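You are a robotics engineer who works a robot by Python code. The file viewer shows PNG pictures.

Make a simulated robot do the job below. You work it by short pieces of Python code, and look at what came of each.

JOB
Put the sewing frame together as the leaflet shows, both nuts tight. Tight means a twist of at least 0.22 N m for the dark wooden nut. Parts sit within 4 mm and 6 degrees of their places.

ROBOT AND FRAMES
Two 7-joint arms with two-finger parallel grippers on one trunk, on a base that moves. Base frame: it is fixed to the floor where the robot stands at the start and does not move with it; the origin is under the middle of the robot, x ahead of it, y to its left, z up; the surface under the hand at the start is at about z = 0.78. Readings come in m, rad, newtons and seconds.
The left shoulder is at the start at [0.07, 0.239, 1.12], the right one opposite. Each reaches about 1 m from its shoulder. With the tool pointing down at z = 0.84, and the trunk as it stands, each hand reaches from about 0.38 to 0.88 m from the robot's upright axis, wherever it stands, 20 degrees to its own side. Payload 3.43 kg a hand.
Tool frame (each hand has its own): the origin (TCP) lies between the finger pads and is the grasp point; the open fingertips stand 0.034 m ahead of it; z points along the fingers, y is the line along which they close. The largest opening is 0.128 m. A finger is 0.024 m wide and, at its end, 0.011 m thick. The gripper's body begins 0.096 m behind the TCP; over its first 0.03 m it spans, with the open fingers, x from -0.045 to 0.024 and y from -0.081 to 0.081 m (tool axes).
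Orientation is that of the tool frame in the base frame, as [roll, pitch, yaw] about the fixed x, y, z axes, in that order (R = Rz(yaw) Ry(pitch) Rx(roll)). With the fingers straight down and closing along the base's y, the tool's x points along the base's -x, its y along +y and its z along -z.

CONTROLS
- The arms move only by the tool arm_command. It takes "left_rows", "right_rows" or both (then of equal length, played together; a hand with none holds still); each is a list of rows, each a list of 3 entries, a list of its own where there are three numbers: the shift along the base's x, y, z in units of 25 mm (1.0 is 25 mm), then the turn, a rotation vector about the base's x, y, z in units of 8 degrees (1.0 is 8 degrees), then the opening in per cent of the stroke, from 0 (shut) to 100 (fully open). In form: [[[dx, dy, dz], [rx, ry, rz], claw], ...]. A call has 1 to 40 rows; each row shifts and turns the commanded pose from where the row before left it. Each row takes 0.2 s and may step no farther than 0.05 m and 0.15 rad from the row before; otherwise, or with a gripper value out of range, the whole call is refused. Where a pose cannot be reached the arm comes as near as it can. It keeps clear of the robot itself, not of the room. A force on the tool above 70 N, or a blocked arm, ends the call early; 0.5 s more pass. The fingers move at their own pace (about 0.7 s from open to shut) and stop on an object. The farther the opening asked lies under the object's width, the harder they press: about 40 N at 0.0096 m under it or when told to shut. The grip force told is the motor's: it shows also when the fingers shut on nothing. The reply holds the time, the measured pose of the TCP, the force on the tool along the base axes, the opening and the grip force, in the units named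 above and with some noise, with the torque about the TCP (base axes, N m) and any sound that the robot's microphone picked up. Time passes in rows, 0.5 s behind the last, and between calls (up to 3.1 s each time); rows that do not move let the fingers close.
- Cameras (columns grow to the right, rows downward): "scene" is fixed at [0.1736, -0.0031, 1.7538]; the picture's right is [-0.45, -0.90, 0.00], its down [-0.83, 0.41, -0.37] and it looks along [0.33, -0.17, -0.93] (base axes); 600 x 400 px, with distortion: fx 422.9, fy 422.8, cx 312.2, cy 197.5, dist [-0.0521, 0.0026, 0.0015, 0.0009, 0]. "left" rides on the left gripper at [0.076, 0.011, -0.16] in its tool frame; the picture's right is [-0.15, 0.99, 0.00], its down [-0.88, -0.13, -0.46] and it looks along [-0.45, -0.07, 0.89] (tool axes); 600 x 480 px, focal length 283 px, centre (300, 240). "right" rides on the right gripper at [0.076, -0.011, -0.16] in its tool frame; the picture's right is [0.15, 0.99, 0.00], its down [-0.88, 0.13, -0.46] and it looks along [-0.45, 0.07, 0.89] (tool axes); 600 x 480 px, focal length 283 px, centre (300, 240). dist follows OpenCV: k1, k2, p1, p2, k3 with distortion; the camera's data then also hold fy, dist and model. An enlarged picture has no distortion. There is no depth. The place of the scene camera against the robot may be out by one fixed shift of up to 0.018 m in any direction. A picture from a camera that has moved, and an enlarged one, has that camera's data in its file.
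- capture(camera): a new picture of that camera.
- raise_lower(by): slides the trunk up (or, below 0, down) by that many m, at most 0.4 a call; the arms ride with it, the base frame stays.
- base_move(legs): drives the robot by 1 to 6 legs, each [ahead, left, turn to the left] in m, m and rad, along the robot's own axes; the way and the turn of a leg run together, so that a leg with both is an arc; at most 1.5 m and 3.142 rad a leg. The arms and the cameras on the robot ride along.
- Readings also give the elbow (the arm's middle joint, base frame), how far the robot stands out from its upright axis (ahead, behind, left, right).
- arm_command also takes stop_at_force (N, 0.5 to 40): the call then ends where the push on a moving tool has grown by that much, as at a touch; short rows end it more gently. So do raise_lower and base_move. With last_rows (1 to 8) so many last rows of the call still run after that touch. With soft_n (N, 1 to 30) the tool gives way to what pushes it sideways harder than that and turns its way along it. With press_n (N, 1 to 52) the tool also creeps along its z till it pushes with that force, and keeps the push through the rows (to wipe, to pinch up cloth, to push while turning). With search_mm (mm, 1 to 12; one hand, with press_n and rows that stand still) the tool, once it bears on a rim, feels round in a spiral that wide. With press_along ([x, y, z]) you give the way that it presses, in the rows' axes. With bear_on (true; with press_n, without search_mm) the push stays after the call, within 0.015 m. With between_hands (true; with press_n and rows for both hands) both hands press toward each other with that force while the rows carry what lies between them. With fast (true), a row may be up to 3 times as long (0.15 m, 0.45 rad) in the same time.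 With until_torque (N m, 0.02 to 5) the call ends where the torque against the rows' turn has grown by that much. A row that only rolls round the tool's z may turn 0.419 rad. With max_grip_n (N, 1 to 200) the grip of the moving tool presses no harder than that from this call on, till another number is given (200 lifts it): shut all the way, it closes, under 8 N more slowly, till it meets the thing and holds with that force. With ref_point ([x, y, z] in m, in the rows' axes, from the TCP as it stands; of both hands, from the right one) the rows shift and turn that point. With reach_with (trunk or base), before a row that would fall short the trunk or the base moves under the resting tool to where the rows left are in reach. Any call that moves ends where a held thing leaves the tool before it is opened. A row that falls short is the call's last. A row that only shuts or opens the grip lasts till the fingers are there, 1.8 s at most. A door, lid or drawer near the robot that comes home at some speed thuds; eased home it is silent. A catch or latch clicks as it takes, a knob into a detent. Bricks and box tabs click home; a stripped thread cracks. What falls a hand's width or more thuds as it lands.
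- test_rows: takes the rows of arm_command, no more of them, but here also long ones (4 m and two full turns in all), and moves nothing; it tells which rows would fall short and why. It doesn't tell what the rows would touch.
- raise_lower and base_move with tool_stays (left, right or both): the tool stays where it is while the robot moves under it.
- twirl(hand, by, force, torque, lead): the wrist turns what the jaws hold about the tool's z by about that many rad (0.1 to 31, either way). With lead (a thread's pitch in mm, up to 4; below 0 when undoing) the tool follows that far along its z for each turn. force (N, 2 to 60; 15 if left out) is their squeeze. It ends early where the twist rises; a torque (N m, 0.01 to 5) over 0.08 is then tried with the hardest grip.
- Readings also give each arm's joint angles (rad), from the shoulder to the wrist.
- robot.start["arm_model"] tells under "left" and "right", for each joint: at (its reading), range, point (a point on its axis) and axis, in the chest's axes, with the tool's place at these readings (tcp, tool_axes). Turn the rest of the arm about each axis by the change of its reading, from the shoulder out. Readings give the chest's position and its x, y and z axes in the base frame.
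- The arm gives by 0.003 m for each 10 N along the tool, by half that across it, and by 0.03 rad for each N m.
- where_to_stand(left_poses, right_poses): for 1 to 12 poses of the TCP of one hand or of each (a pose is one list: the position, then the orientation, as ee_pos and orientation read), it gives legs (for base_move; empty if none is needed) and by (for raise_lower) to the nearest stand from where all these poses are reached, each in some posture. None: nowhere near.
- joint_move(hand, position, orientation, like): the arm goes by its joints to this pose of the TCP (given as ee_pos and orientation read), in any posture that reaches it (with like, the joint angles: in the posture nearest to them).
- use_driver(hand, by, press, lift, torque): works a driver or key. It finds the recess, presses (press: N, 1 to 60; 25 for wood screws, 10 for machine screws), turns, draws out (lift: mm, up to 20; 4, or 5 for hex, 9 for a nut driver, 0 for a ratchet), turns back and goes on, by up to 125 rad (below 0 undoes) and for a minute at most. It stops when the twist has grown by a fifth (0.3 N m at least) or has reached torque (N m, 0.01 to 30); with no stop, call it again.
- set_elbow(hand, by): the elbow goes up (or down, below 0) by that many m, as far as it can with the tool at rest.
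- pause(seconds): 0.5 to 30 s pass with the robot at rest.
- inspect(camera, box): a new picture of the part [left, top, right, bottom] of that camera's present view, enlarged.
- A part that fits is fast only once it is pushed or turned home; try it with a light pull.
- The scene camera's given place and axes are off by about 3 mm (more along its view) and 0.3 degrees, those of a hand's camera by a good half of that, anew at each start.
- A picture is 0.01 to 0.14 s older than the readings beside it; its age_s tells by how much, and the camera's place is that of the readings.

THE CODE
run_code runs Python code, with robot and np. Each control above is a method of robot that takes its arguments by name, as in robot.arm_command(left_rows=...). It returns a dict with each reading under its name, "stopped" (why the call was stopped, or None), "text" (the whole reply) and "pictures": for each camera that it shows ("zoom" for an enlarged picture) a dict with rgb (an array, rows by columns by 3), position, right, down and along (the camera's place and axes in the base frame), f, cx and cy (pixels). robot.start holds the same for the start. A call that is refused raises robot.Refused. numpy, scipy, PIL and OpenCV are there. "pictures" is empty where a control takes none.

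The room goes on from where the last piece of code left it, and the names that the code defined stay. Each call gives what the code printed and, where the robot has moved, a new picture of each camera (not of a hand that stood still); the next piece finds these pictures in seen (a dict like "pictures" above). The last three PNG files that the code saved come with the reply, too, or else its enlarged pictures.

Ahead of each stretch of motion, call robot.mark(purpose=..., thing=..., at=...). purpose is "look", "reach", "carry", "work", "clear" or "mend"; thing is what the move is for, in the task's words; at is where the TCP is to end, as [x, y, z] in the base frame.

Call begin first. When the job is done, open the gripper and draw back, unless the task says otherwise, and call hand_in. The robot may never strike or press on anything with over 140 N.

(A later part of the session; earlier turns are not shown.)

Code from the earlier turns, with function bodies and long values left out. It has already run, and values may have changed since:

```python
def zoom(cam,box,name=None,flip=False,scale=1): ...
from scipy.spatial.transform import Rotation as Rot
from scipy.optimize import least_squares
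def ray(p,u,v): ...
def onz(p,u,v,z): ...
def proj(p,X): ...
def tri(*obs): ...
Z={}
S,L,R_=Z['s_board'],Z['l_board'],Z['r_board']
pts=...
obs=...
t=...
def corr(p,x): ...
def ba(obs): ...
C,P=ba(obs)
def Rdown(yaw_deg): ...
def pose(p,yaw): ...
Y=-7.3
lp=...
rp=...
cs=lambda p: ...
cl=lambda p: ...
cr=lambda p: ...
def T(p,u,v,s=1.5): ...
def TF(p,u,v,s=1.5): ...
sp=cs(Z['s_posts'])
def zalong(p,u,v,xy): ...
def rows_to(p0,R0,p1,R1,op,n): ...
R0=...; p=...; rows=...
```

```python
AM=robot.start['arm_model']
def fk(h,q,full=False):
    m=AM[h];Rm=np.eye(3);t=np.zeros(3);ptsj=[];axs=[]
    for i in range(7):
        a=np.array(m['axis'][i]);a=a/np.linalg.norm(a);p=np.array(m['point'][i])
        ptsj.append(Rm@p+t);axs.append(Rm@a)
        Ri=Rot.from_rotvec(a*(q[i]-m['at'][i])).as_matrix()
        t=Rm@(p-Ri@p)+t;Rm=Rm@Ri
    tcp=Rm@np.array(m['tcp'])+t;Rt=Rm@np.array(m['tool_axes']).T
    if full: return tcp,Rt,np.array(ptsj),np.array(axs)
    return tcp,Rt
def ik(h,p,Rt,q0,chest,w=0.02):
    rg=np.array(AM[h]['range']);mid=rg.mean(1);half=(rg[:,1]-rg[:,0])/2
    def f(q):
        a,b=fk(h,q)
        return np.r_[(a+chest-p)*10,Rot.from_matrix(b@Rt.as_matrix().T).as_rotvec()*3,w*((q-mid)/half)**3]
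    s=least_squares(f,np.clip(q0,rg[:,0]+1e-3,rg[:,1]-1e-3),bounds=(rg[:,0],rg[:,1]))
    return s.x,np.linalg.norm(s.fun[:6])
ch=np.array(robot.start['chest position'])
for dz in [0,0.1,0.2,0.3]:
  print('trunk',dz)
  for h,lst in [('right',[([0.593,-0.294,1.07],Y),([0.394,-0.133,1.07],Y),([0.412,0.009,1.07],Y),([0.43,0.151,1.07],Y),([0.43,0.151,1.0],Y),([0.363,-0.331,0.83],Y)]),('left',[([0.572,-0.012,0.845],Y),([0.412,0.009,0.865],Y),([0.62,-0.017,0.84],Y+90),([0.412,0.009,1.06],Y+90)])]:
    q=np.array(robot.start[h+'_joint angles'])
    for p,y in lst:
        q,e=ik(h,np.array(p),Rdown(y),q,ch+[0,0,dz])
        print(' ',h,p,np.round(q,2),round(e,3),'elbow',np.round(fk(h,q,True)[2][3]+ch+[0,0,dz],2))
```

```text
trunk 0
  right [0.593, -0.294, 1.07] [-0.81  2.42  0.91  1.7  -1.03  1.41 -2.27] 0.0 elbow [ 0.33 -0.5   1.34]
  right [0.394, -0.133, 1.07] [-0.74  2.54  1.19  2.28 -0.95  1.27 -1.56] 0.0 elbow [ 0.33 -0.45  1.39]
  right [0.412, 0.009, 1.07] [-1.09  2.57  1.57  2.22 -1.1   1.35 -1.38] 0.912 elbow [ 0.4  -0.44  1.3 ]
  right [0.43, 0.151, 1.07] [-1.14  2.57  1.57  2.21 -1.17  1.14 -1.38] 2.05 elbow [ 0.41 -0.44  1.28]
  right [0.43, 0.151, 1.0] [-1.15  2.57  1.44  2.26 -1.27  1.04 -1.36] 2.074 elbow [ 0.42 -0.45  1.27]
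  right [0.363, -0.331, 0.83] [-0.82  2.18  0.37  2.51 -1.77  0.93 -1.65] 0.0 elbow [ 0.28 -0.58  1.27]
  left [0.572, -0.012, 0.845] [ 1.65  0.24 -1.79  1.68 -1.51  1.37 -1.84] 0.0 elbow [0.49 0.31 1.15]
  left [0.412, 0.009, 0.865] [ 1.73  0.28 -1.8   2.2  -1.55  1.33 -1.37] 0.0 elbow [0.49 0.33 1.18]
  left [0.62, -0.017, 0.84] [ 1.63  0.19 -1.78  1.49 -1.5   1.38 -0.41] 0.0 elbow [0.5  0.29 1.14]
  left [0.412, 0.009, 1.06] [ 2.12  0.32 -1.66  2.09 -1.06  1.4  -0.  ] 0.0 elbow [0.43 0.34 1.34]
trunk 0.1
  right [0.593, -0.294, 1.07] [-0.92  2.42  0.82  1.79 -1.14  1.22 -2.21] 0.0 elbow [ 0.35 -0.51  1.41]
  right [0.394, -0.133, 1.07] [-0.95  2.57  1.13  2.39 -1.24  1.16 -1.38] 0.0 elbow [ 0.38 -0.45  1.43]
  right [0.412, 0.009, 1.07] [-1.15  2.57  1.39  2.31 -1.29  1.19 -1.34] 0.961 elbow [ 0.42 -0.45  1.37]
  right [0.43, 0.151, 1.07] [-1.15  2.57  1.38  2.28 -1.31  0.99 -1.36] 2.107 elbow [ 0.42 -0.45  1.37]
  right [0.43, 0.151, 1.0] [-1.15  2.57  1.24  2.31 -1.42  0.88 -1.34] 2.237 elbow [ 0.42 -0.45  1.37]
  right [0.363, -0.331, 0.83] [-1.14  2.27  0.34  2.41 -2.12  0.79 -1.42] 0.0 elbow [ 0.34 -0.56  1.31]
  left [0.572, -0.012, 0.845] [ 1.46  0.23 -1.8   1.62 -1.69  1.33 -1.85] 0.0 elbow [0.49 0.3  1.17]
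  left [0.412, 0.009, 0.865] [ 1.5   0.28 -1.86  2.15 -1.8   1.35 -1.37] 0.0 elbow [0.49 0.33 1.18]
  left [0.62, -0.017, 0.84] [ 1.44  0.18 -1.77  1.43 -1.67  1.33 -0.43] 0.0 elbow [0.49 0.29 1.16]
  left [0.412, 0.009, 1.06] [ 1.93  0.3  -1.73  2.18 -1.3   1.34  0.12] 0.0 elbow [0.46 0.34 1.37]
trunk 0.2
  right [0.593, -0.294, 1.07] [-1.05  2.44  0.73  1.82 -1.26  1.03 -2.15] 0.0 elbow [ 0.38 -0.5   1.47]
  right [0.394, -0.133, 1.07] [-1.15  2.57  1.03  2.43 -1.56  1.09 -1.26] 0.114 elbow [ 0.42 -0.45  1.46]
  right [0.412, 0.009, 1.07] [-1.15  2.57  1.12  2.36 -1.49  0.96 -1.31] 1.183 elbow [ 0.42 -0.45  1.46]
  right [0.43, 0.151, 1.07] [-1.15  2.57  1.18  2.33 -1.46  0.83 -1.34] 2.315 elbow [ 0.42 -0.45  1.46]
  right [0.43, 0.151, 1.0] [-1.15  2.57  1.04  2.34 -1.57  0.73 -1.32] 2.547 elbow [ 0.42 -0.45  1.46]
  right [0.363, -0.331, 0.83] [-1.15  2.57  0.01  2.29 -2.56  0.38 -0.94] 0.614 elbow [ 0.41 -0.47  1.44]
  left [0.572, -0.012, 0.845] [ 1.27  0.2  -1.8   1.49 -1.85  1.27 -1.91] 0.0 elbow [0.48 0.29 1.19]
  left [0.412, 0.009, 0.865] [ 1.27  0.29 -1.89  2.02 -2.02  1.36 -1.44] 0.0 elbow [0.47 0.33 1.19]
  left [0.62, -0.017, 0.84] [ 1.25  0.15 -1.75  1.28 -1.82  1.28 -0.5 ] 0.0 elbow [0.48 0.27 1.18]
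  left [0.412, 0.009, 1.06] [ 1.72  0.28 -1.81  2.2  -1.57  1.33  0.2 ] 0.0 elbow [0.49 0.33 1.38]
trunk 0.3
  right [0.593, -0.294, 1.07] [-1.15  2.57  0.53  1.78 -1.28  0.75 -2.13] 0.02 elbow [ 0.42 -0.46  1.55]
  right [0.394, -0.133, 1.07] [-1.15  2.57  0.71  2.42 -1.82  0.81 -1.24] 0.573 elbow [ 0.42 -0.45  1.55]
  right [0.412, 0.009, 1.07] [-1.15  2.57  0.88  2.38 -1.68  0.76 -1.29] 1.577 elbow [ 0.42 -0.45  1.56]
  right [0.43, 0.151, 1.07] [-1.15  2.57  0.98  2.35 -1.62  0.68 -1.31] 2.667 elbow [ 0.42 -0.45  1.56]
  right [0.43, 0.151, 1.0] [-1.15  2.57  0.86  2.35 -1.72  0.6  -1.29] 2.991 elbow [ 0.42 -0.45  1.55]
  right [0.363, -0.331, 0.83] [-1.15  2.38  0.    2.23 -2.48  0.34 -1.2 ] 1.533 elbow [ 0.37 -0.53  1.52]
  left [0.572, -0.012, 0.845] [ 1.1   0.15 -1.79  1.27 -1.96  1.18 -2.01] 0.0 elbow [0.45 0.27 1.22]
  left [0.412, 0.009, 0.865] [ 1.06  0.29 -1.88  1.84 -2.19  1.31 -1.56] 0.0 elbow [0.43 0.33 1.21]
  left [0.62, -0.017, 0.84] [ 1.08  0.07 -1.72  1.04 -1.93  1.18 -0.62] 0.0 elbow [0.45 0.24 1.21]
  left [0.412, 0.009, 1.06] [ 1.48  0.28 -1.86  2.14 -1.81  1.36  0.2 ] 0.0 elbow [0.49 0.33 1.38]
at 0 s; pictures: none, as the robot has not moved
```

```python
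rng=np.random.default_rng(0)
rg=np.array(AM['right']['range'])
sols=[]
for i in range(40):
    q,e=ik('right',np.array([0.593,-0.294,1.10]),Rdown(Y),rng.uniform(rg[:,0],rg[:,1]),ch+[0,0,0.05])
    if e<1e-3 and not any(np.abs(q-s).max()<0.2 for s in sols): sols.append(q)
lst=[[0.593,-0.294,1.10],[0.394,-0.133,1.09],[0.412,0.009,1.07],[0.43,0.151,1.09],[0.43,0.151,1.0],[0.412,0.009,1.07],[0.394,-0.133,1.07],[0.363,-0.331,0.83],[0.507,-0.389,0.86]]
for s in sols:
    print('---');q=s
    for p in lst:
        q,e=ik('right',np.array(p),Rdown(Y),q,ch+[0,0,0.05])
        print(' ',p,np.round(q,2),round(e,3),'elbow',np.round(fk('right',q,True)[2][3]+ch+[0,0,0.05],2))
```

```text
---
  [0.593, -0.294, 1.1] [ 2.42 -0.4   2.46  1.73 -2.35 -1.13 -0.65] 0.0 elbow [ 0.35 -0.09  1.46]
  [0.394, -0.133, 1.09] [ 2.76 -0.4   2.57  2.38 -2.2  -1.04 -1.03] 1.34 elbow [ 0.24 -0.09  1.53]
  [0.412, 0.009, 1.07] [ 2.64 -0.4   2.57  2.38 -2.   -1.2  -1.17] 2.487 elbow [ 0.28 -0.09  1.51]
  [0.43, 0.151, 1.09] [ 1.82 -0.4   2.57  0.03 -2.11 -2.01  0.63] 2.813 elbow [ 0.46 -0.09  1.25]
  [0.43, 0.151, 1.0] [ 1.65 -0.4   2.57  0.03 -2.19 -2.01  0.6 ] 2.882 elbow [ 0.47 -0.09  1.18]
  [0.412, 0.009, 1.07] [ 1.76 -0.4   2.57  0.03 -2.33 -2.01  0.56] 3.001 elbow [ 0.47 -0.09  1.22]
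  [0.394, -0.133, 1.07] [ 2.71 -0.4   2.57  2.41 -2.13 -1.01 -1.11] 1.338 elbow [ 0.26 -0.09  1.52]
  [0.363, -0.331, 0.83] [ 2.02 -0.28  2.55  2.47 -1.14 -0.72 -2.03] 0.0 elbow [ 0.46 -0.14  1.33]
  [0.507, -0.389, 0.86] [ 2.   -0.28  2.37  2.02 -1.73 -0.81 -1.38] 0.0 elbow [ 0.46 -0.14  1.32]
---
  [0.593, -0.294, 1.1] [-0.83  2.42  0.89  1.73 -1.05  1.38 -2.25] 0.0 elbow [ 0.33 -0.5   1.39]
  [0.394, -0.133, 1.09] [-0.79  2.55  1.17  2.32 -1.03  1.22 -1.52] 0.0 elbow [ 0.34 -0.45  1.43]
  [0.412, 0.009, 1.07] [-1.15  2.57  1.52  2.27 -1.2   1.29 -1.35] 0.917 elbow [ 0.41 -0.44  1.32]
  [0.43, 0.151, 1.09] [-1.15  2.57  1.52  2.23 -1.22  1.1  -1.37] 2.051 elbow [ 0.41 -0.44  1.32]
  [0.43, 0.151, 1.0] [-1.15  2.57  1.34  2.29 -1.34  0.96 -1.35] 2.137 elbow [ 0.42 -0.45  1.32]
  [0.412, 0.009, 1.07] [-1.15  2.57  1.52  2.27 -1.2   1.29 -1.35] 0.917 elbow [ 0.41 -0.44  1.32]
  [0.394, -0.133, 1.07] [-0.83  2.56  1.15  2.34 -1.08  1.19 -1.48] 0.0 elbow [ 0.35 -0.45  1.42]
  [0.363, -0.331, 0.83] [-0.98  2.23  0.34  2.47 -1.95  0.85 -1.54] 0.0 elbow [ 0.31 -0.57  1.3 ]
  [0.507, -0.389, 0.86] [-0.94  2.25  0.43  2.02 -1.44  0.86 -2.16] 0.0 elbow [ 0.31 -0.56  1.31]
---
  [0.593, -0.294, 1.1] [ 2.04  0.82 -1.82  1.73 -1.24  1.63 -2.14] 0.0 elbow [ 0.35 -0.53  1.31]
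  [0.394, -0.133, 1.09] [ 2.09  0.64 -1.67  2.32 -1.11  1.45 -1.39] 0.0 elbow [ 0.38 -0.47  1.35]
  [0.412, 0.009, 1.07] [ 2.04  0.27 -1.68  2.1  -1.16  1.37 -1.25] 0.0 elbow [ 0.45 -0.32  1.36]
  [0.43, 0.151, 1.09] [ 2.06 -0.05 -1.66  1.72 -1.09  1.4  -1.31] 0.0 elbow [ 0.45 -0.18  1.37]
  [0.43, 0.151, 1.0] [ 1.88 -0.07 -1.71  1.79 -1.29  1.35 -1.21] 0.0 elbow [ 0.48 -0.18  1.3 ]
  [0.412, 0.009, 1.07] [ 2.04  0.27 -1.68  2.1  -1.16  1.37 -1.25] 0.0 elbow [ 0.45 -0.32  1.36]
  [0.394, -0.133, 1.07] [ 2.06  0.64 -1.68  2.34 -1.16  1.44 -1.36] 0.0 elbow [ 0.39 -0.47  1.34]
  [0.363, -0.331, 0.83] [ 1.22  1.25 -1.57  2.47 -1.9   1.45 -1.78] 0.0 elbow [ 0.23 -0.64  1.12]
  [0.507, -0.389, 0.86] [ 1.45  1.17 -1.64  2.02 -1.69  1.43 -2.15] 0.0 elbow [ 0.27 -0.62  1.15]
---
  [0.593, -0.294, 1.1] [ 2.03  0.82 -1.8   1.73  1.89 -1.63  1.  ] 0.0 elbow [ 0.35 -0.53  1.3 ]
  [0.394, -0.133, 1.09] [ 2.09  0.64 -1.66  2.32  2.03 -1.46  1.76] 0.0 elbow [ 0.38 -0.47  1.35]
  [0.412, 0.009, 1.07] [ 2.03  0.27 -1.66  2.1   1.98 -1.39  1.9 ] 0.0 elbow [ 0.45 -0.32  1.36]
  [0.43, 0.151, 1.09] [ 2.02 -0.05 -1.62  1.72  2.01 -1.44  1.86] 0.0 elbow [ 0.45 -0.19  1.36]
  [0.43, 0.151, 1.0] [ 1.86 -0.06 -1.68  1.79  1.83 -1.39  1.94] 0.0 elbow [ 0.48 -0.18  1.29]
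  [0.412, 0.009, 1.07] [ 2.03  0.27 -1.66  2.1   1.98 -1.39  1.9 ] 0.0 elbow [ 0.45 -0.32  1.36]
  [0.394, -0.133, 1.07] [ 2.05  0.64 -1.68  2.34  1.98 -1.44  1.78] 0.0 elbow [ 0.39 -0.47  1.34]
  [0.363, -0.331, 0.83] [ 1.2   1.25 -1.54  2.47  1.25 -1.46  1.36] 0.0 elbow [ 0.22 -0.64  1.11]
  [0.507, -0.389, 0.86] [ 1.41  1.17 -1.59  2.02  1.45 -1.45  0.99] 0.0 elbow [ 0.26 -0.62  1.14]
---
  [0.593, -0.294, 1.1] [-0.84  2.41  0.9   1.73  2.08 -1.38  0.89] 0.0 elbow [ 0.33 -0.5   1.38]
  [0.394, -0.133, 1.09] [-0.8   2.55  1.18  2.32  2.11 -1.23  1.63] 0.0 elbow [ 0.34 -0.45  1.42]
  [0.412, 0.009, 1.07] [-1.15  2.57  1.52  2.27  1.94 -1.3   1.8 ] 0.916 elbow [ 0.41 -0.44  1.32]
  [0.43, 0.151, 1.09] [-1.15  2.57  1.52  2.23  1.92 -1.1   1.77] 2.05 elbow [ 0.41 -0.44  1.32]
  [0.43, 0.151, 1.0] [-1.15  2.57  1.34  2.29  1.8  -0.96  1.79] 2.136 elbow [ 0.42 -0.45  1.32]
  [0.412, 0.009, 1.07] [-1.15  2.57  1.52  2.27  1.94 -1.3   1.8 ] 0.916 elbow [ 0.41 -0.44  1.32]
  [0.394, -0.133, 1.07] [-0.83  2.55  1.16  2.34  2.05 -1.2   1.66] 0.0 elbow [ 0.35 -0.45  1.41]
  [0.363, -0.331, 0.83] [-0.98  2.23  0.34  2.47  1.19 -0.85  1.61] 0.0 elbow [ 0.31 -0.57  1.3 ]
  [0.507, -0.389, 0.86] [-0.95  2.25  0.43  2.02  1.7  -0.86  0.99] 0.0 elbow [ 0.31 -0.56  1.31]
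---
  [0.593, -0.294, 1.1] [ 2.42 -0.4   2.46  1.73  0.79  1.13  2.49] 0.0 elbow [ 0.35 -0.09  1.46]
  [0.394, -0.133, 1.09] [ 2.76 -0.4   2.57  2.38  0.94  1.04  2.11] 1.339 elbow [ 0.24 -0.09  1.53]
  [0.412, 0.009, 1.07] [ 2.64 -0.4   2.57  2.38  1.14  1.2   1.97] 2.487 elbow [ 0.28 -0.09  1.51]
  [0.43, 0.151, 1.09] [ 2.04 -0.4   2.57  0.62  0.97  1.97  3.  ] 3.459 elbow [ 0.44 -0.09  1.33]
  [0.43, 0.151, 1.0] [ 1.8  -0.4   2.57  0.54  0.99  1.85  3.  ] 3.511 elbow [ 0.47 -0.09  1.24]
  [0.412, 0.009, 1.07] [ 2.64 -0.4   2.57  2.38  1.14  1.2   1.97] 2.487 elbow [ 0.28 -0.09  1.51]
  [0.394, -0.133, 1.07] [ 2.71 -0.4   2.57  2.41  1.01  1.01  2.03] 1.337 elbow [ 0.26 -0.09  1.52]
  [0.363, -0.331, 0.83] [ 2.02 -0.28  2.56  2.47  2.    0.72  1.1 ] 0.0 elbow [ 0.46 -0.14  1.33]
  [0.507, -0.389, 0.86] [ 2.01 -0.26  2.39  2.02  1.4   0.79  1.76] 0.0 elbow [ 0.46 -0.15  1.33]
at 0 s; pictures: none, as the robot has not moved
```

```python
s0=cs(robot.start['pictures']['scene'])
def leaf(bl,br,top,side):
    A=onz(s0,*bl,0.792);B=onz(s0,*br,0.792);e=(B-A)/np.linalg.norm(B-A)
    base=B if side=='r' else A
    o,d=ray(s0,*top);t=((base-o)@e)/(d@e)
    print(A,B,o+t*d)
leaf((152,198),(312,150),(291,33),'r')
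leaf((388,126),(500,92),(381,8),'l')

# path helper: smooth multi-waypoint paths as rows
CMD={}
def meas(r,h): return np.array(r[h+'_ee_pos']),Rot.from_euler('xyz',r[h+'_orientation'])
for h in ['left','right']: CMD[h]=[*meas(robot.start,h),100]
def path(h,wps,step=0.04,astep=0.12,blend=0.03,n=None,start=None):
    """wps: list of (pos,Rot,opening). Rounded corners, eased ends."""
    p0,R0,o0=start or CMD[h]
    W=[(np.array(p0,float),R0,o0)]+[(np.array(p,float),R,o) for p,R,o in wps]
    ps=[];rs=[];os_=[];Rref=R0
    for (a,Ra,oa),(b,Rb,ob) in zip(W[:-1],W[1:]):
        rv=(Rb*Ra.inv()).as_rotvec()
        Ls=max(np.linalg.norm(b-a),np.linalg.norm(rv)*step/astep,1e-3)
        k=max(2,int(Ls/0.001))
        for t in np.arange(k)/k:
            ps.append(a+(b-a)*t);rs.append((Rot.from_rotvec(rv*t)*Ra*Rref.inv()).as_rotvec());os_.append(oa+(ob-oa)*t)
    ps.append(W[-1][0]);rs.append((W[-1][1]*Rref.inv()).as_rotvec());os_.append(W[-1][2])
    A=np.c_[np.array(ps),np.array(rs),np.array(os_)];N=len(A);B=A.copy();w=int(blend/0.001)
    for i in range(N):
        k=min(w,i,N-1-i);B[i,:6]=A[i-k:i+k+1,:6].mean(0)
    Ltot=N*0.001
    if n is None: n=max(2,int(np.ceil(Ltot/step))+(1 if Ltot>0.03 else 0))
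    v=np.ones(n)
    if n>=3: v[0]=0.6;v[-1]=0.45
    s=np.r_[0,np.cumsum(v)]/v.sum()*(N-1)
    Q=np.stack([np.interp(s,np.arange(N),B[:,j]) for j in range(7)],1)
    rows=[]
    for a,b in zip(Q[:-1],Q[1:]):
        dr=(Rot.from_rotvec(b[3:6])*Rot.from_rotvec(a[3:6]).inv()).as_rotvec()
        rows.append([[float(x) for x in (b[:3]-a[:3])/0.025],[float(x) for x in dr/np.radians(8)],float(np.clip(b[6],0,100))])
    return rows
def apply_rows(h,rows):
    p,R,o=CMD[h]
    for d,r,o in rows:
        p=p+np.array(d)*0.025;R=Rot.from_rotvec(np.array(r)*np.radians(8))*R
    CMD[h]=[p,R,o]
def still(o,n=1): return [[[0,0,0],[0,0,0],float(o)] for _ in range(n)]
LAST={}
def show(r,hs):
    print('t',r['time_s'],'stopped:',r['stopped'])
    for h in hs:
        p,R=meas(r,h)
        print(h,'pos',p,'cmd-meas mm',np.round((CMD[h][0]-p)*1000,1),'rot err deg',np.round(np.degrees((CMD[h][1]*R.inv()).as_rotvec()),2),'F',r[h+'_force'],'T',r[h+'_torque'],'open',r[h+'_opening'],'grip',r[h+'_grasp_force'],'q',np.round(r[h+'_joint angles'],2))
    known=('time_s','left_','right_','trunk','robot x','stands','chest')
    for ln in r['text'].split('\n'):
        if not ln.startswith(known): print('  >',ln)
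def run(left=None,right=None,**kw):
    a={}
    if left and right:
        n=max(len(left),len(right))
        left=left+still(left[-1][2],n-len(left));right=right+still(right[-1][2],n-len(right))
    if left:a['left_rows']=left
    if right:a['right_rows']=right
    r=robot.arm_command(**a,**kw);LAST['r']=r
    hs=[]
    for h,rows in (('left',left),('right',right)):
        if rows:
            apply_rows(h,rows);hs.append(h)
            if r['stopped'] or 'press_n' in kw or 'soft_n' in kw: CMD[h][:2]=meas(r,h)
    show(r,hs);return r
rows=path('left',[([0.572,-0.012,0.90],Rdown(Y),25),([0.572,-0.012,0.847],Rdown(Y),25),([0.572,-0.012,0.90],Rdown(Y),25),([0.412,0.009,0.90],Rdown(Y),25),([0.412,0.009,0.86],Rdown(Y),25)])
print(len(rows),robot.test_rows(left_rows=rows)['text'])
```

```text
[0.6888 0.1744 0.792 ] [ 0.6328 -0.2334  0.792 ] [ 0.7689 -0.2521  1.0618]
[ 0.6086 -0.4423  0.792 ] [ 0.5673 -0.7735  0.792 ] [ 0.7538 -0.4603  1.0537]
15 every row is in reach
at 0 s; pictures: scene
```

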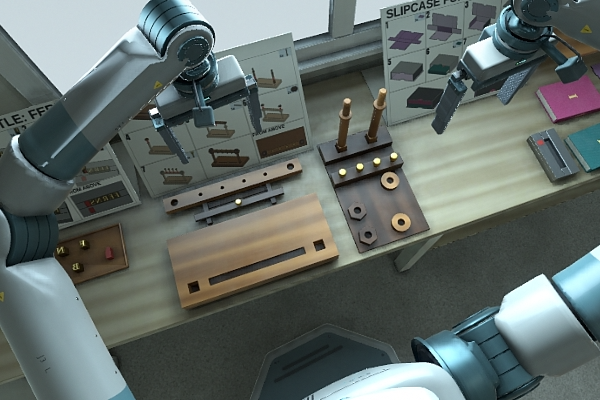

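```python
robot.mark(purpose='reach',thing='strip with the brass knob',at=[0.572,-0.0115,0.848])
r=run(left=path('left',[([0.572,-0.0115,0.885],Rdown(-7.25),24)]))
Z['l1']=zoom('left',[150,100,450,330],'a.png',scale=1.5)
```

```text
t 2.6 stopped: None
left pos [ 0.5695 -0.0113  0.8848] cmd-meas mm [ 2.5 -0.2  0.2] rot err deg [-0.05 -0.11 -0.05] F [-0.8, 0.2, -0.3] T [0.0, 0.0, 0.0] open 0.0307 grip 0.1 q [ 1.6   0.26 -1.61  1.71 -1.54  1.54 -1.82]
  > left joints allow a turn about the tool's z of: [1.047, -4.887]
at 3 s; pictures: scene, left, a.png
```

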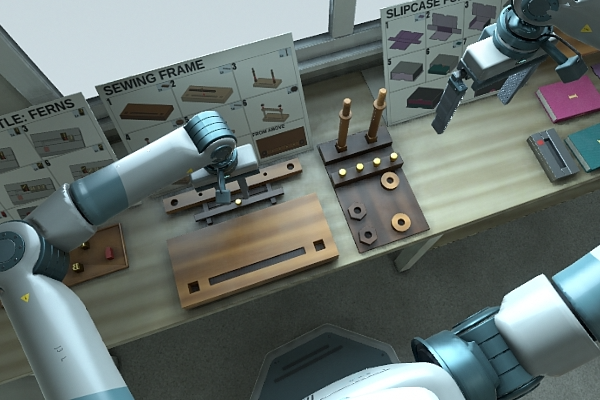

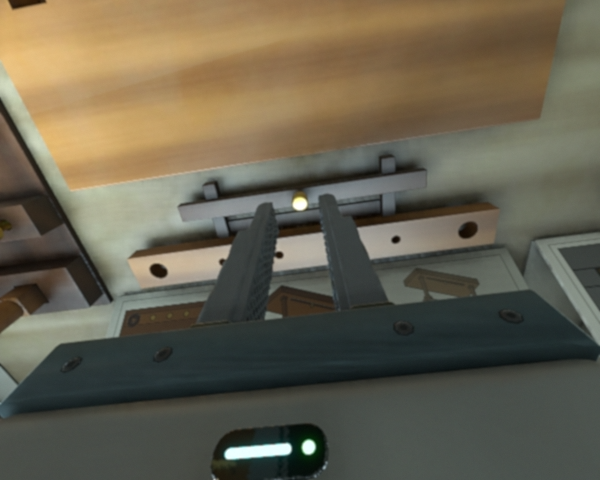

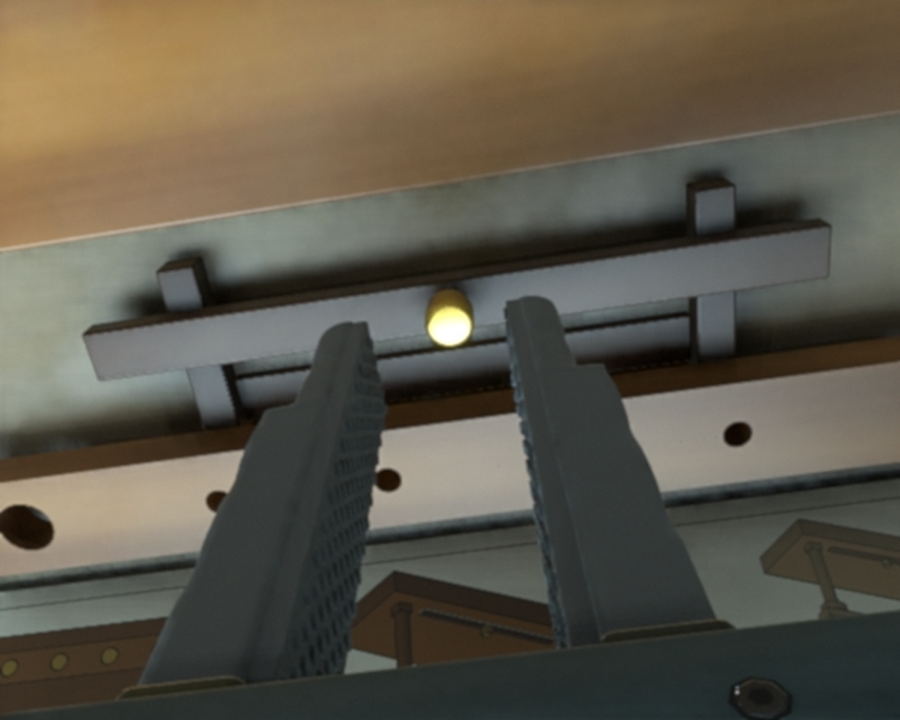

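```python
zoom('scene',[95,50,245,140],'a.png',scale=1.5)
Z['l1k']=zoom('left',[250,170,350,250],'b.png',scale=1.5)
p=Z['l1k'];print({a:b for a,b in p.items() if a!='rgb'})
print('pred knob',proj(cl(p),[[0.5722,-0.0116,0.8259]])*1.5)
r=robot.capture(camera='left');print(r['text'])
for (u,v),z in [((83,337),0.81),((99,380),0.81),((831,226),0.81),((829,277),0.81)]:
    print(onz(*T(Z['l1'],u,v),z))
```

```text
{'position': array([0.4967, 0.0095, 1.0451]), 'right': array([0.2697, 0.9629, 0.0005]), 'down': array([ 0.858 , -0.2405,  0.4538]), 'along': array([ 0.4371, -0.1219, -0.8911]), 'f': 1696.3, 'cx': 300.0, 'cy': 420.0, 'age_s': 0.023}
pred knob [[441.5759 310.908 ]]
taken
[ 0.5518 -0.1177  0.81  ]
[ 0.5656 -0.1194  0.81  ]
[0.578  0.0962 0.81  ]
[0.5926 0.0946 0.81  ]
at 3 s; pictures: a.png, b.png
```

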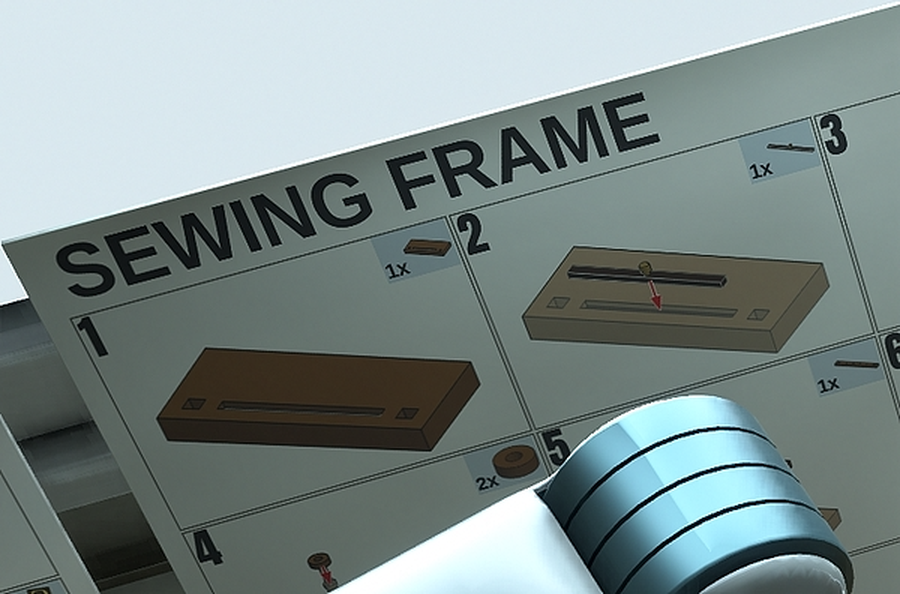

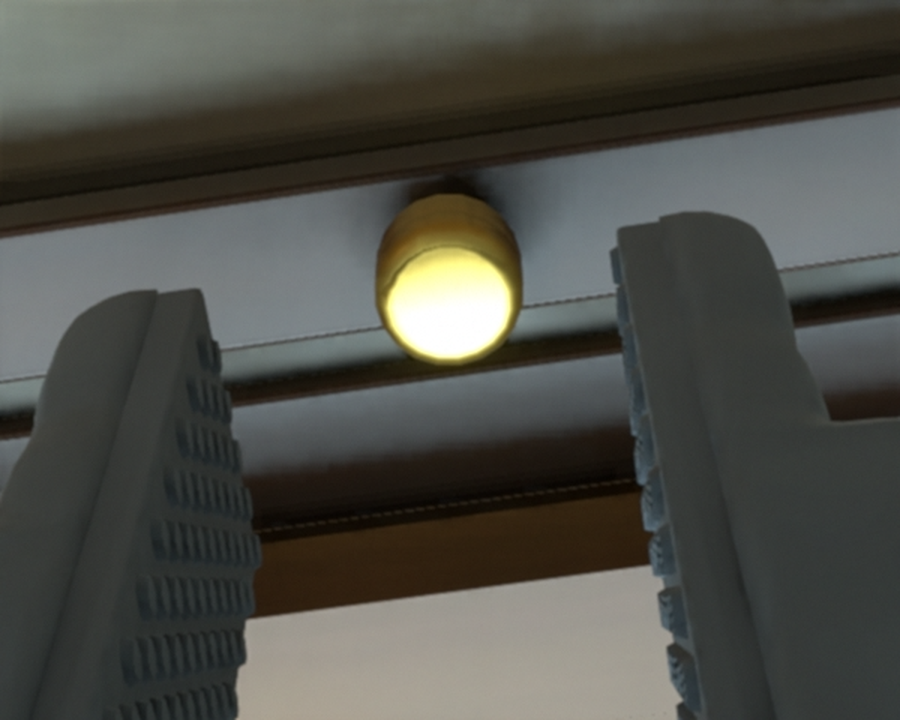

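```python
CAMOFF={'left':np.array([0.076,0.011,-0.16]),'right':np.array([0.076,-0.011,-0.16])}
def camaxes(p): return np.stack([p['right'],p['down'],p['along']],1)
CAMROT={}
for h,s in (('left',1),('right',-1)):
    a=np.array([-0.076,-0.011*s,0.15]);a/=np.linalg.norm(a)
    rr=np.cross(a,[0,0,1.0]);rr/=np.linalg.norm(rr)
    if rr[1]<0: rr=-rr
    CAMROT[h]=np.stack([rr,np.cross(a,rr),a],1)
    print(h,CAMROT[h].T, (meas(robot.start,h)[1].as_matrix().T@camaxes(robot.start['pictures'][h])).T)
print(onz(*T(Z['l1k'],449,305),0.826))
for i in range(3):
    rr=robot.capture(camera='left');p=rr['pictures']['left'];print(p['position'],p['along'],[k for k in rr.keys()])
```

```text
left [[-0.1432  0.9897  0.    ]
 [-0.881  -0.1275 -0.4557]
 [-0.451  -0.0653  0.8901]] [[-0.1488  0.9888 -0.0002]
 [-0.8791 -0.1323 -0.4578]
 [-0.4528 -0.0679  0.889 ]]
right [[ 0.1432  0.9897 -0.    ]
 [-0.881   0.1275 -0.4557]
 [-0.451   0.0653  0.8901]] [[ 0.1485  0.989  -0.0008]
 [-0.8801  0.1318 -0.456 ]
 [-0.4509  0.0684  0.8899]]
[ 0.5723 -0.0116  0.826 ]
[0.4967 0.0095 1.0451] [ 0.4371 -0.1219 -0.8911] ['stopped', 'text', 'taken', 'pictures']
[0.4967 0.0095 1.0451] [ 0.4371 -0.1219 -0.8911] ['stopped', 'text', 'taken', 'pictures']
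[0.4967 0.0095 1.0451] [ 0.4371 -0.1219 -0.8911] ['stopped', 'text', 'taken', 'pictures']
at 3 s; pictures: none, as the robot has not moved
```

```python
rows=path('left',[([0.574,-0.0117,0.8475],Rdown(-7.25),22)],step=0.02)+still(0,1)
r=run(left=rows,max_grip_n=30)
Z['l2']=zoom('left',[130,130,470,330],'a.png',scale=1.5)
print(Z['l2']['position'])
```

```text
t 4.3 stopped: None
left pos [ 0.5741 -0.0106  0.8467] cmd-meas mm [-0.1 -1.1  0.8] rot err deg [-0.13  0.13  0.  ] F [1.0, -0.5, 0.2] T [0.04, -0.01, 0.02] open 0.0118 grip 19.9 q [ 1.55  0.26 -1.64  1.7  -1.6   1.5  -1.83]
  > left joints allow a turn about the tool's z of: [1.047, -4.887]
[0.4981 0.0096 1.0083]
at 4 s; pictures: scene, left, a.png
```

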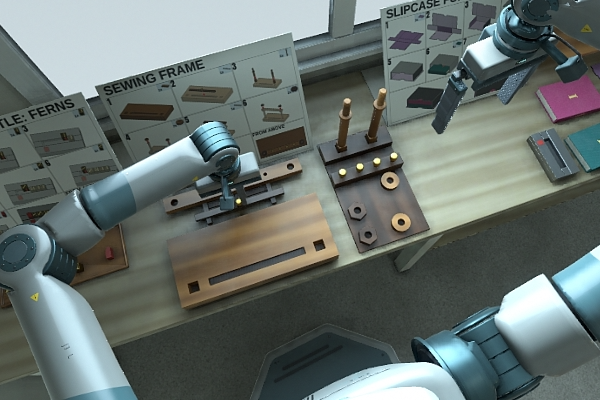

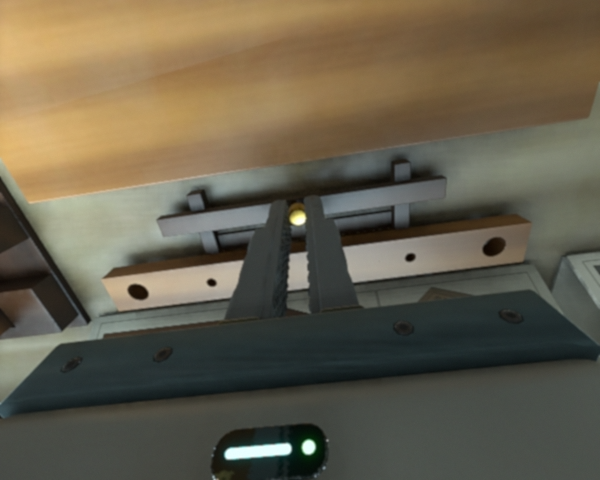

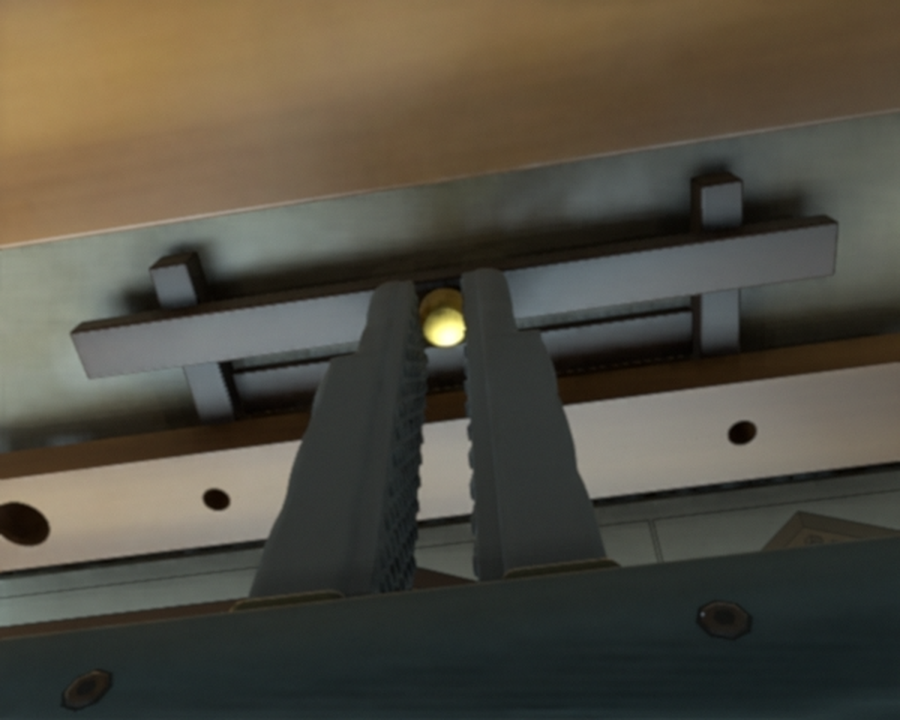

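```python
robot.mark(purpose='carry',thing='strip into the slot of the base',at=[0.413,0.009,0.866])
Rb=Rdown(-7.27)
r=run(left=path('left',[([0.574,-0.0117,0.905],Rb,0),([0.4135,0.009,0.905],Rb,0),([0.4135,0.009,0.884],Rb,0)],step=0.03,blend=0.02))
Z['l3']=zoom('left',[100,100,500,330],'a.png',scale=1.5)
Z['l3a']=zoom('left',[130,175,230,255],'b.png',scale=1.5)
Z['l3b']=zoom('left',[380,135,480,215],'c.png',scale=1.5)
print(Z['l3']['position'])
```

```text
t 6.6 stopped: None
left pos [0.4121 0.0106 0.8836] cmd-meas mm [ 1.4 -1.6  0.4] rot err deg [-0.13  0.13 -0.02] F [-0.4, 0.2, -0.1] T [-0.01, 0.0, 0.0] open 0.0117 grip 23.6 q [ 1.6   0.31 -1.6   2.22 -1.57  1.54 -1.36]
  > left joints allow a turn about the tool's z of: [1.571, -4.363]
[0.338  0.0323 1.0448]
at 7 s; pictures: scene, left, a.png, b.png, c.png
```

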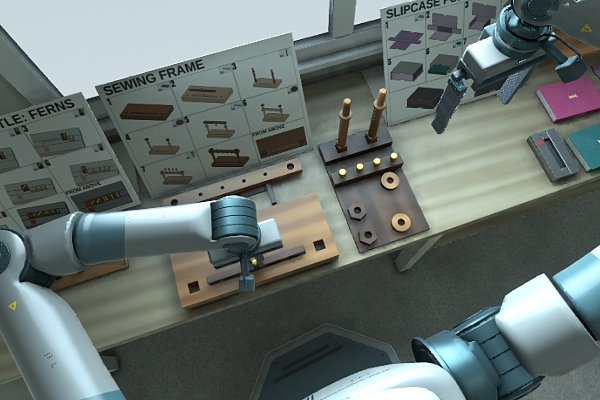

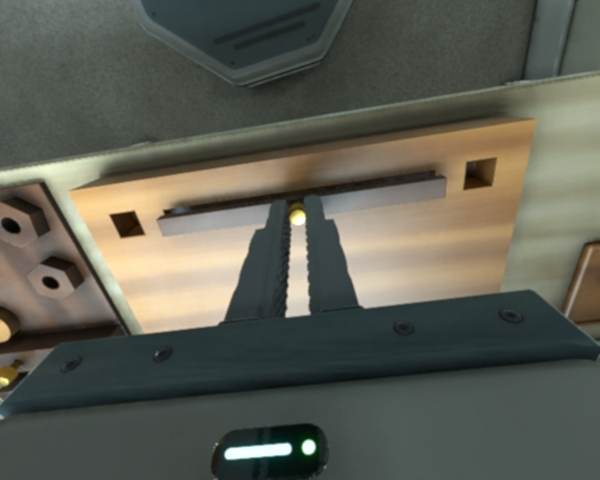

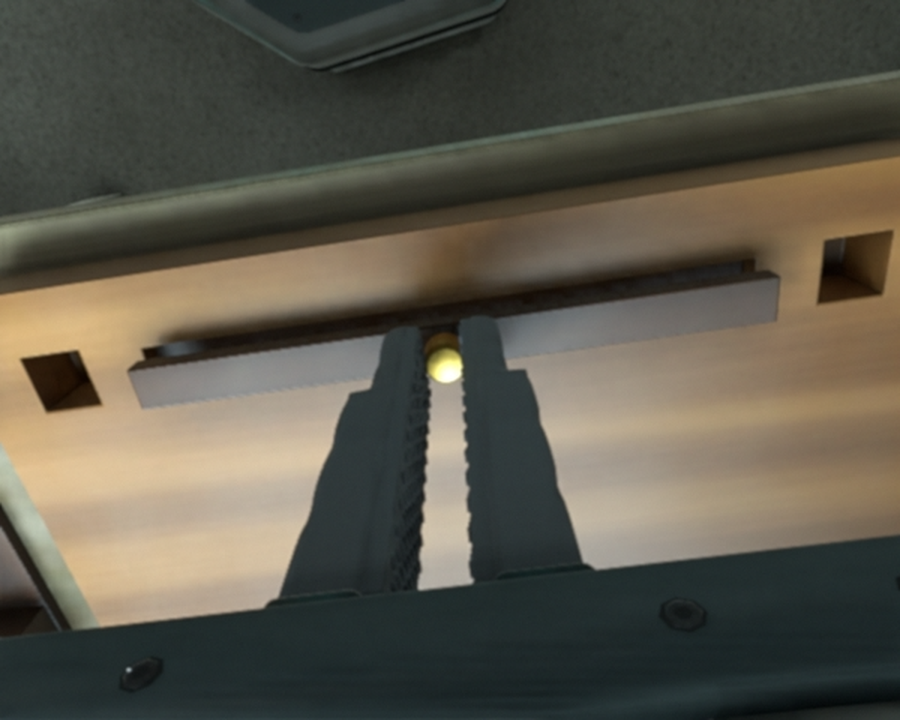

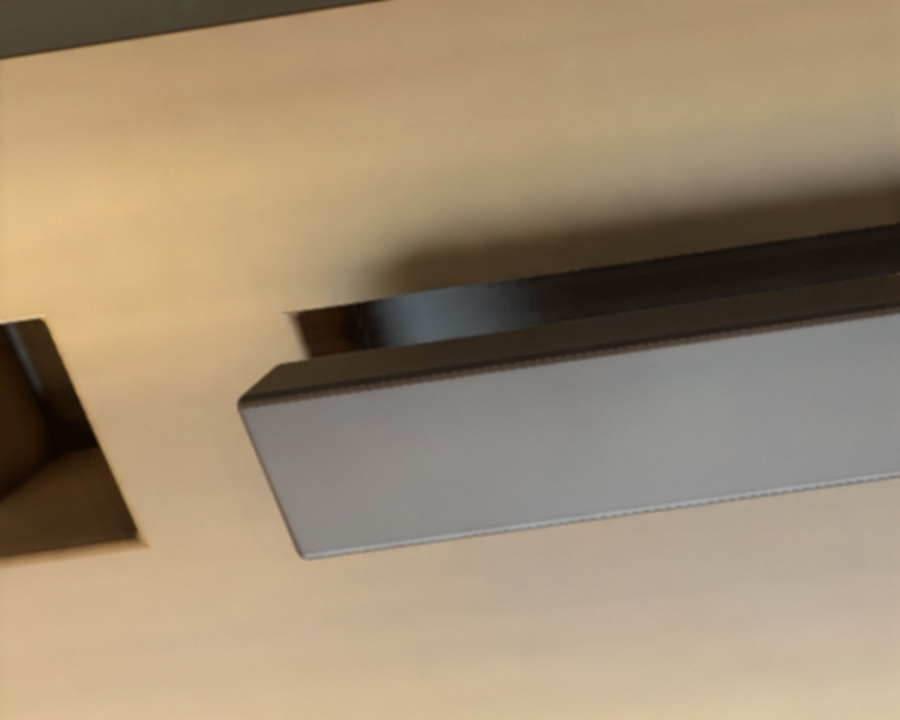

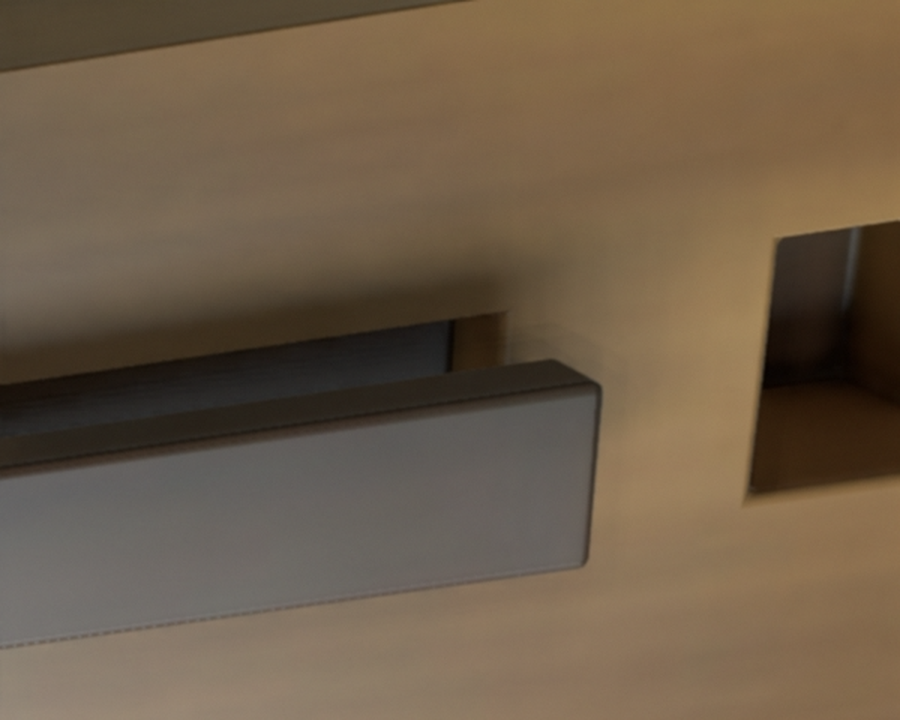

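```python
EX=np.array([np.cos(np.radians(7.27)),-np.sin(np.radians(7.27)),0]);EY=np.array([-EX[1],EX[0],0]);O=np.array([0.412,0.009,0])
def bf(X): X=np.array(X)-O; return np.round(np.array([X@EX,X@EY,X[2]])*1000,1)
def wf(a,b,z): return O+EX*a+EY*b+np.array([0,0,z])
for key,top,top2,bot,slot in [('l3a',(237,404),(301,560),(278,366),(293,312)),('l3b',(602,385),(588,567),(555,360),(507,312))]:
    p=Z[key];A=onz(*T(p,*top),0.8465)
    print('top near',bf(A),'top far',bf(onz(*T(p,*top2),0.8465)),'bot',bf(zalong(*T(p,*bot),A[:2])),'slot',bf(onz(*T(p,*slot),0.829)))
for u,v in [(21,358),(79,350),(102,405),(47,412),(824,240),(893,230),(883,294),(817,304)]:
    print(bf(onz(*T(Z['l3'],u,v),0.829)))
for k in P:
    if k.startswith(('so','sl','far','near')): print(k,bf(P[k]))
```

```text
top near [  -8.7 -106.   846.5] top far [   6.2 -106.   846.5] bot [  -8.8 -106.1  838.3] slot [ -10.6 -108.2  829. ]
top near [ -9.2 109.7 846.5] top far [  6.  109.9 846.5] bot [ -9.1 109.7 838.4] slot [-10.9 109.7 829. ]
[ -13.3 -152.6  829. ]
[ -13.1 -130.5  829. ]
[   9.2 -131.   829. ]
[   8.9 -152.8  829. ]
[-13.7 131.5 829. ]
[-13.6 153.8 829. ]
[  8.4 154.  829. ]
[  8.7 131.7 829. ]
farL [122.3 177.4 830.9]
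farR [ 122.1 -178.1  828.9]
nearR [ -34.5 -177.6  827.5]
slot_farL [  8.2 109.4 829. ]
slot_farR [   8.1 -109.1  829.1]
slot_nearL [ -8.6 109.5 827. ]
slot_nearR [  -7.8 -109.2  829. ]
sockL_farL [ 11.3 154.7 829.3]
sockL_farR [ 11.3 132.3 829.6]
sockR_farL [  11.3 -132.4  829.4]
sockR_farR [  11.3 -154.1  828.2]
sockR_nearL [ -10.9 -132.   827.6]
sockR_nearR [ -10.9 -154.1  828.9]
at 7 s; pictures: none, as the robot has not moved
```

```python
p0=CMD['left'][0]+EX*-0.0006+EY*-0.0012
r=run(left=path('left',[(p0+[0,0,-0.005],Rb,0),(p0+[0,0,-0.0215],Rb,0)],step=0.004,blend=0.002),stop_at_force=5)
Z['l4']=zoom('left',[100,100,500,330],'a.png',scale=1.5)
print(Z['l4']['position'])
```

```text
t 8.3 stopped: stopped in row 6 (left hand): the force on the tool changed by as much as was asked; the commanded pose now lies on the row's line, as far along as the tool got
left pos [0.4117 0.0095 0.8718] cmd-meas mm [0. 0. 0.] rot err deg [0. 0. 0.] F [-0.5, 0.3, 0.2] T [-0.06, 0.0, -0.01] open 0.0118 grip 24.9 q [ 1.59  0.31 -1.63  2.22 -1.59  1.52 -1.36]
  > left joints allow a turn about the tool's z of: [1.571, -4.363]
  > stopped in row 6 (left hand): the force on the tool changed by as much as was asked; the commanded pose now lies on the row's line, as far along as the tool got
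[0.338  0.0298 1.0324]
at 8 s; pictures: scene, left, a.png
```

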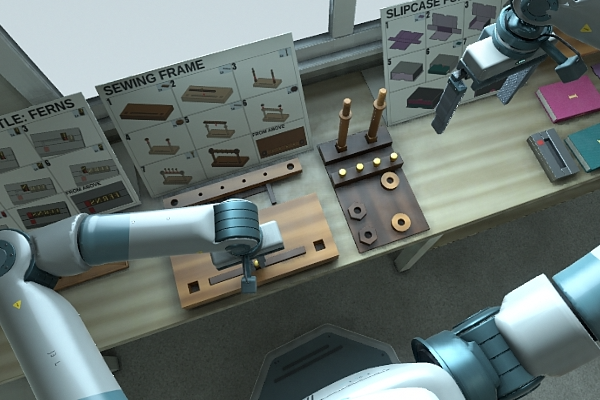

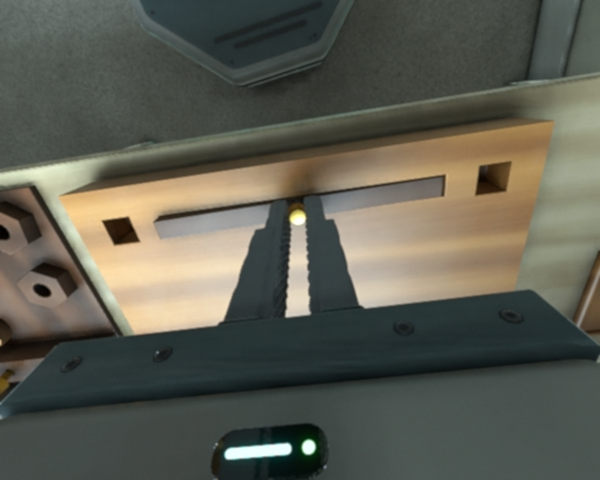

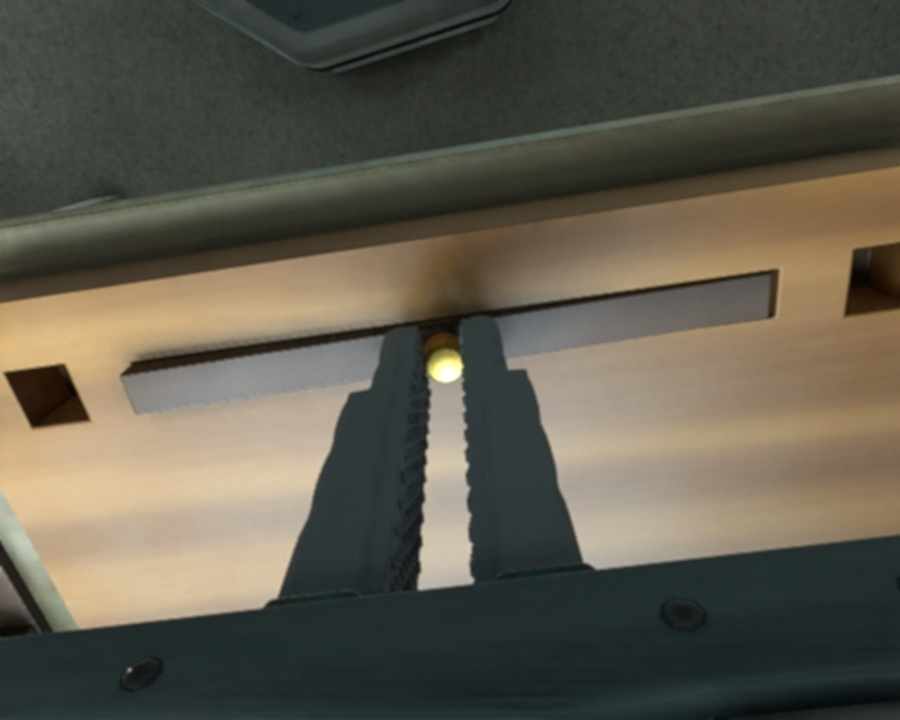

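```python
Z['l4a']=zoom('left',[130,185,210,249],'a.png',scale=1.5)
Z['l4b']=zoom('left',[400,150,480,214],'b.png',scale=1.5)
Z['s4']=zoom('scene',[270,225,337,270],'c.png',scale=1.5)
```

```text
at 8 s; pictures: a.png, b.png, c.png
```

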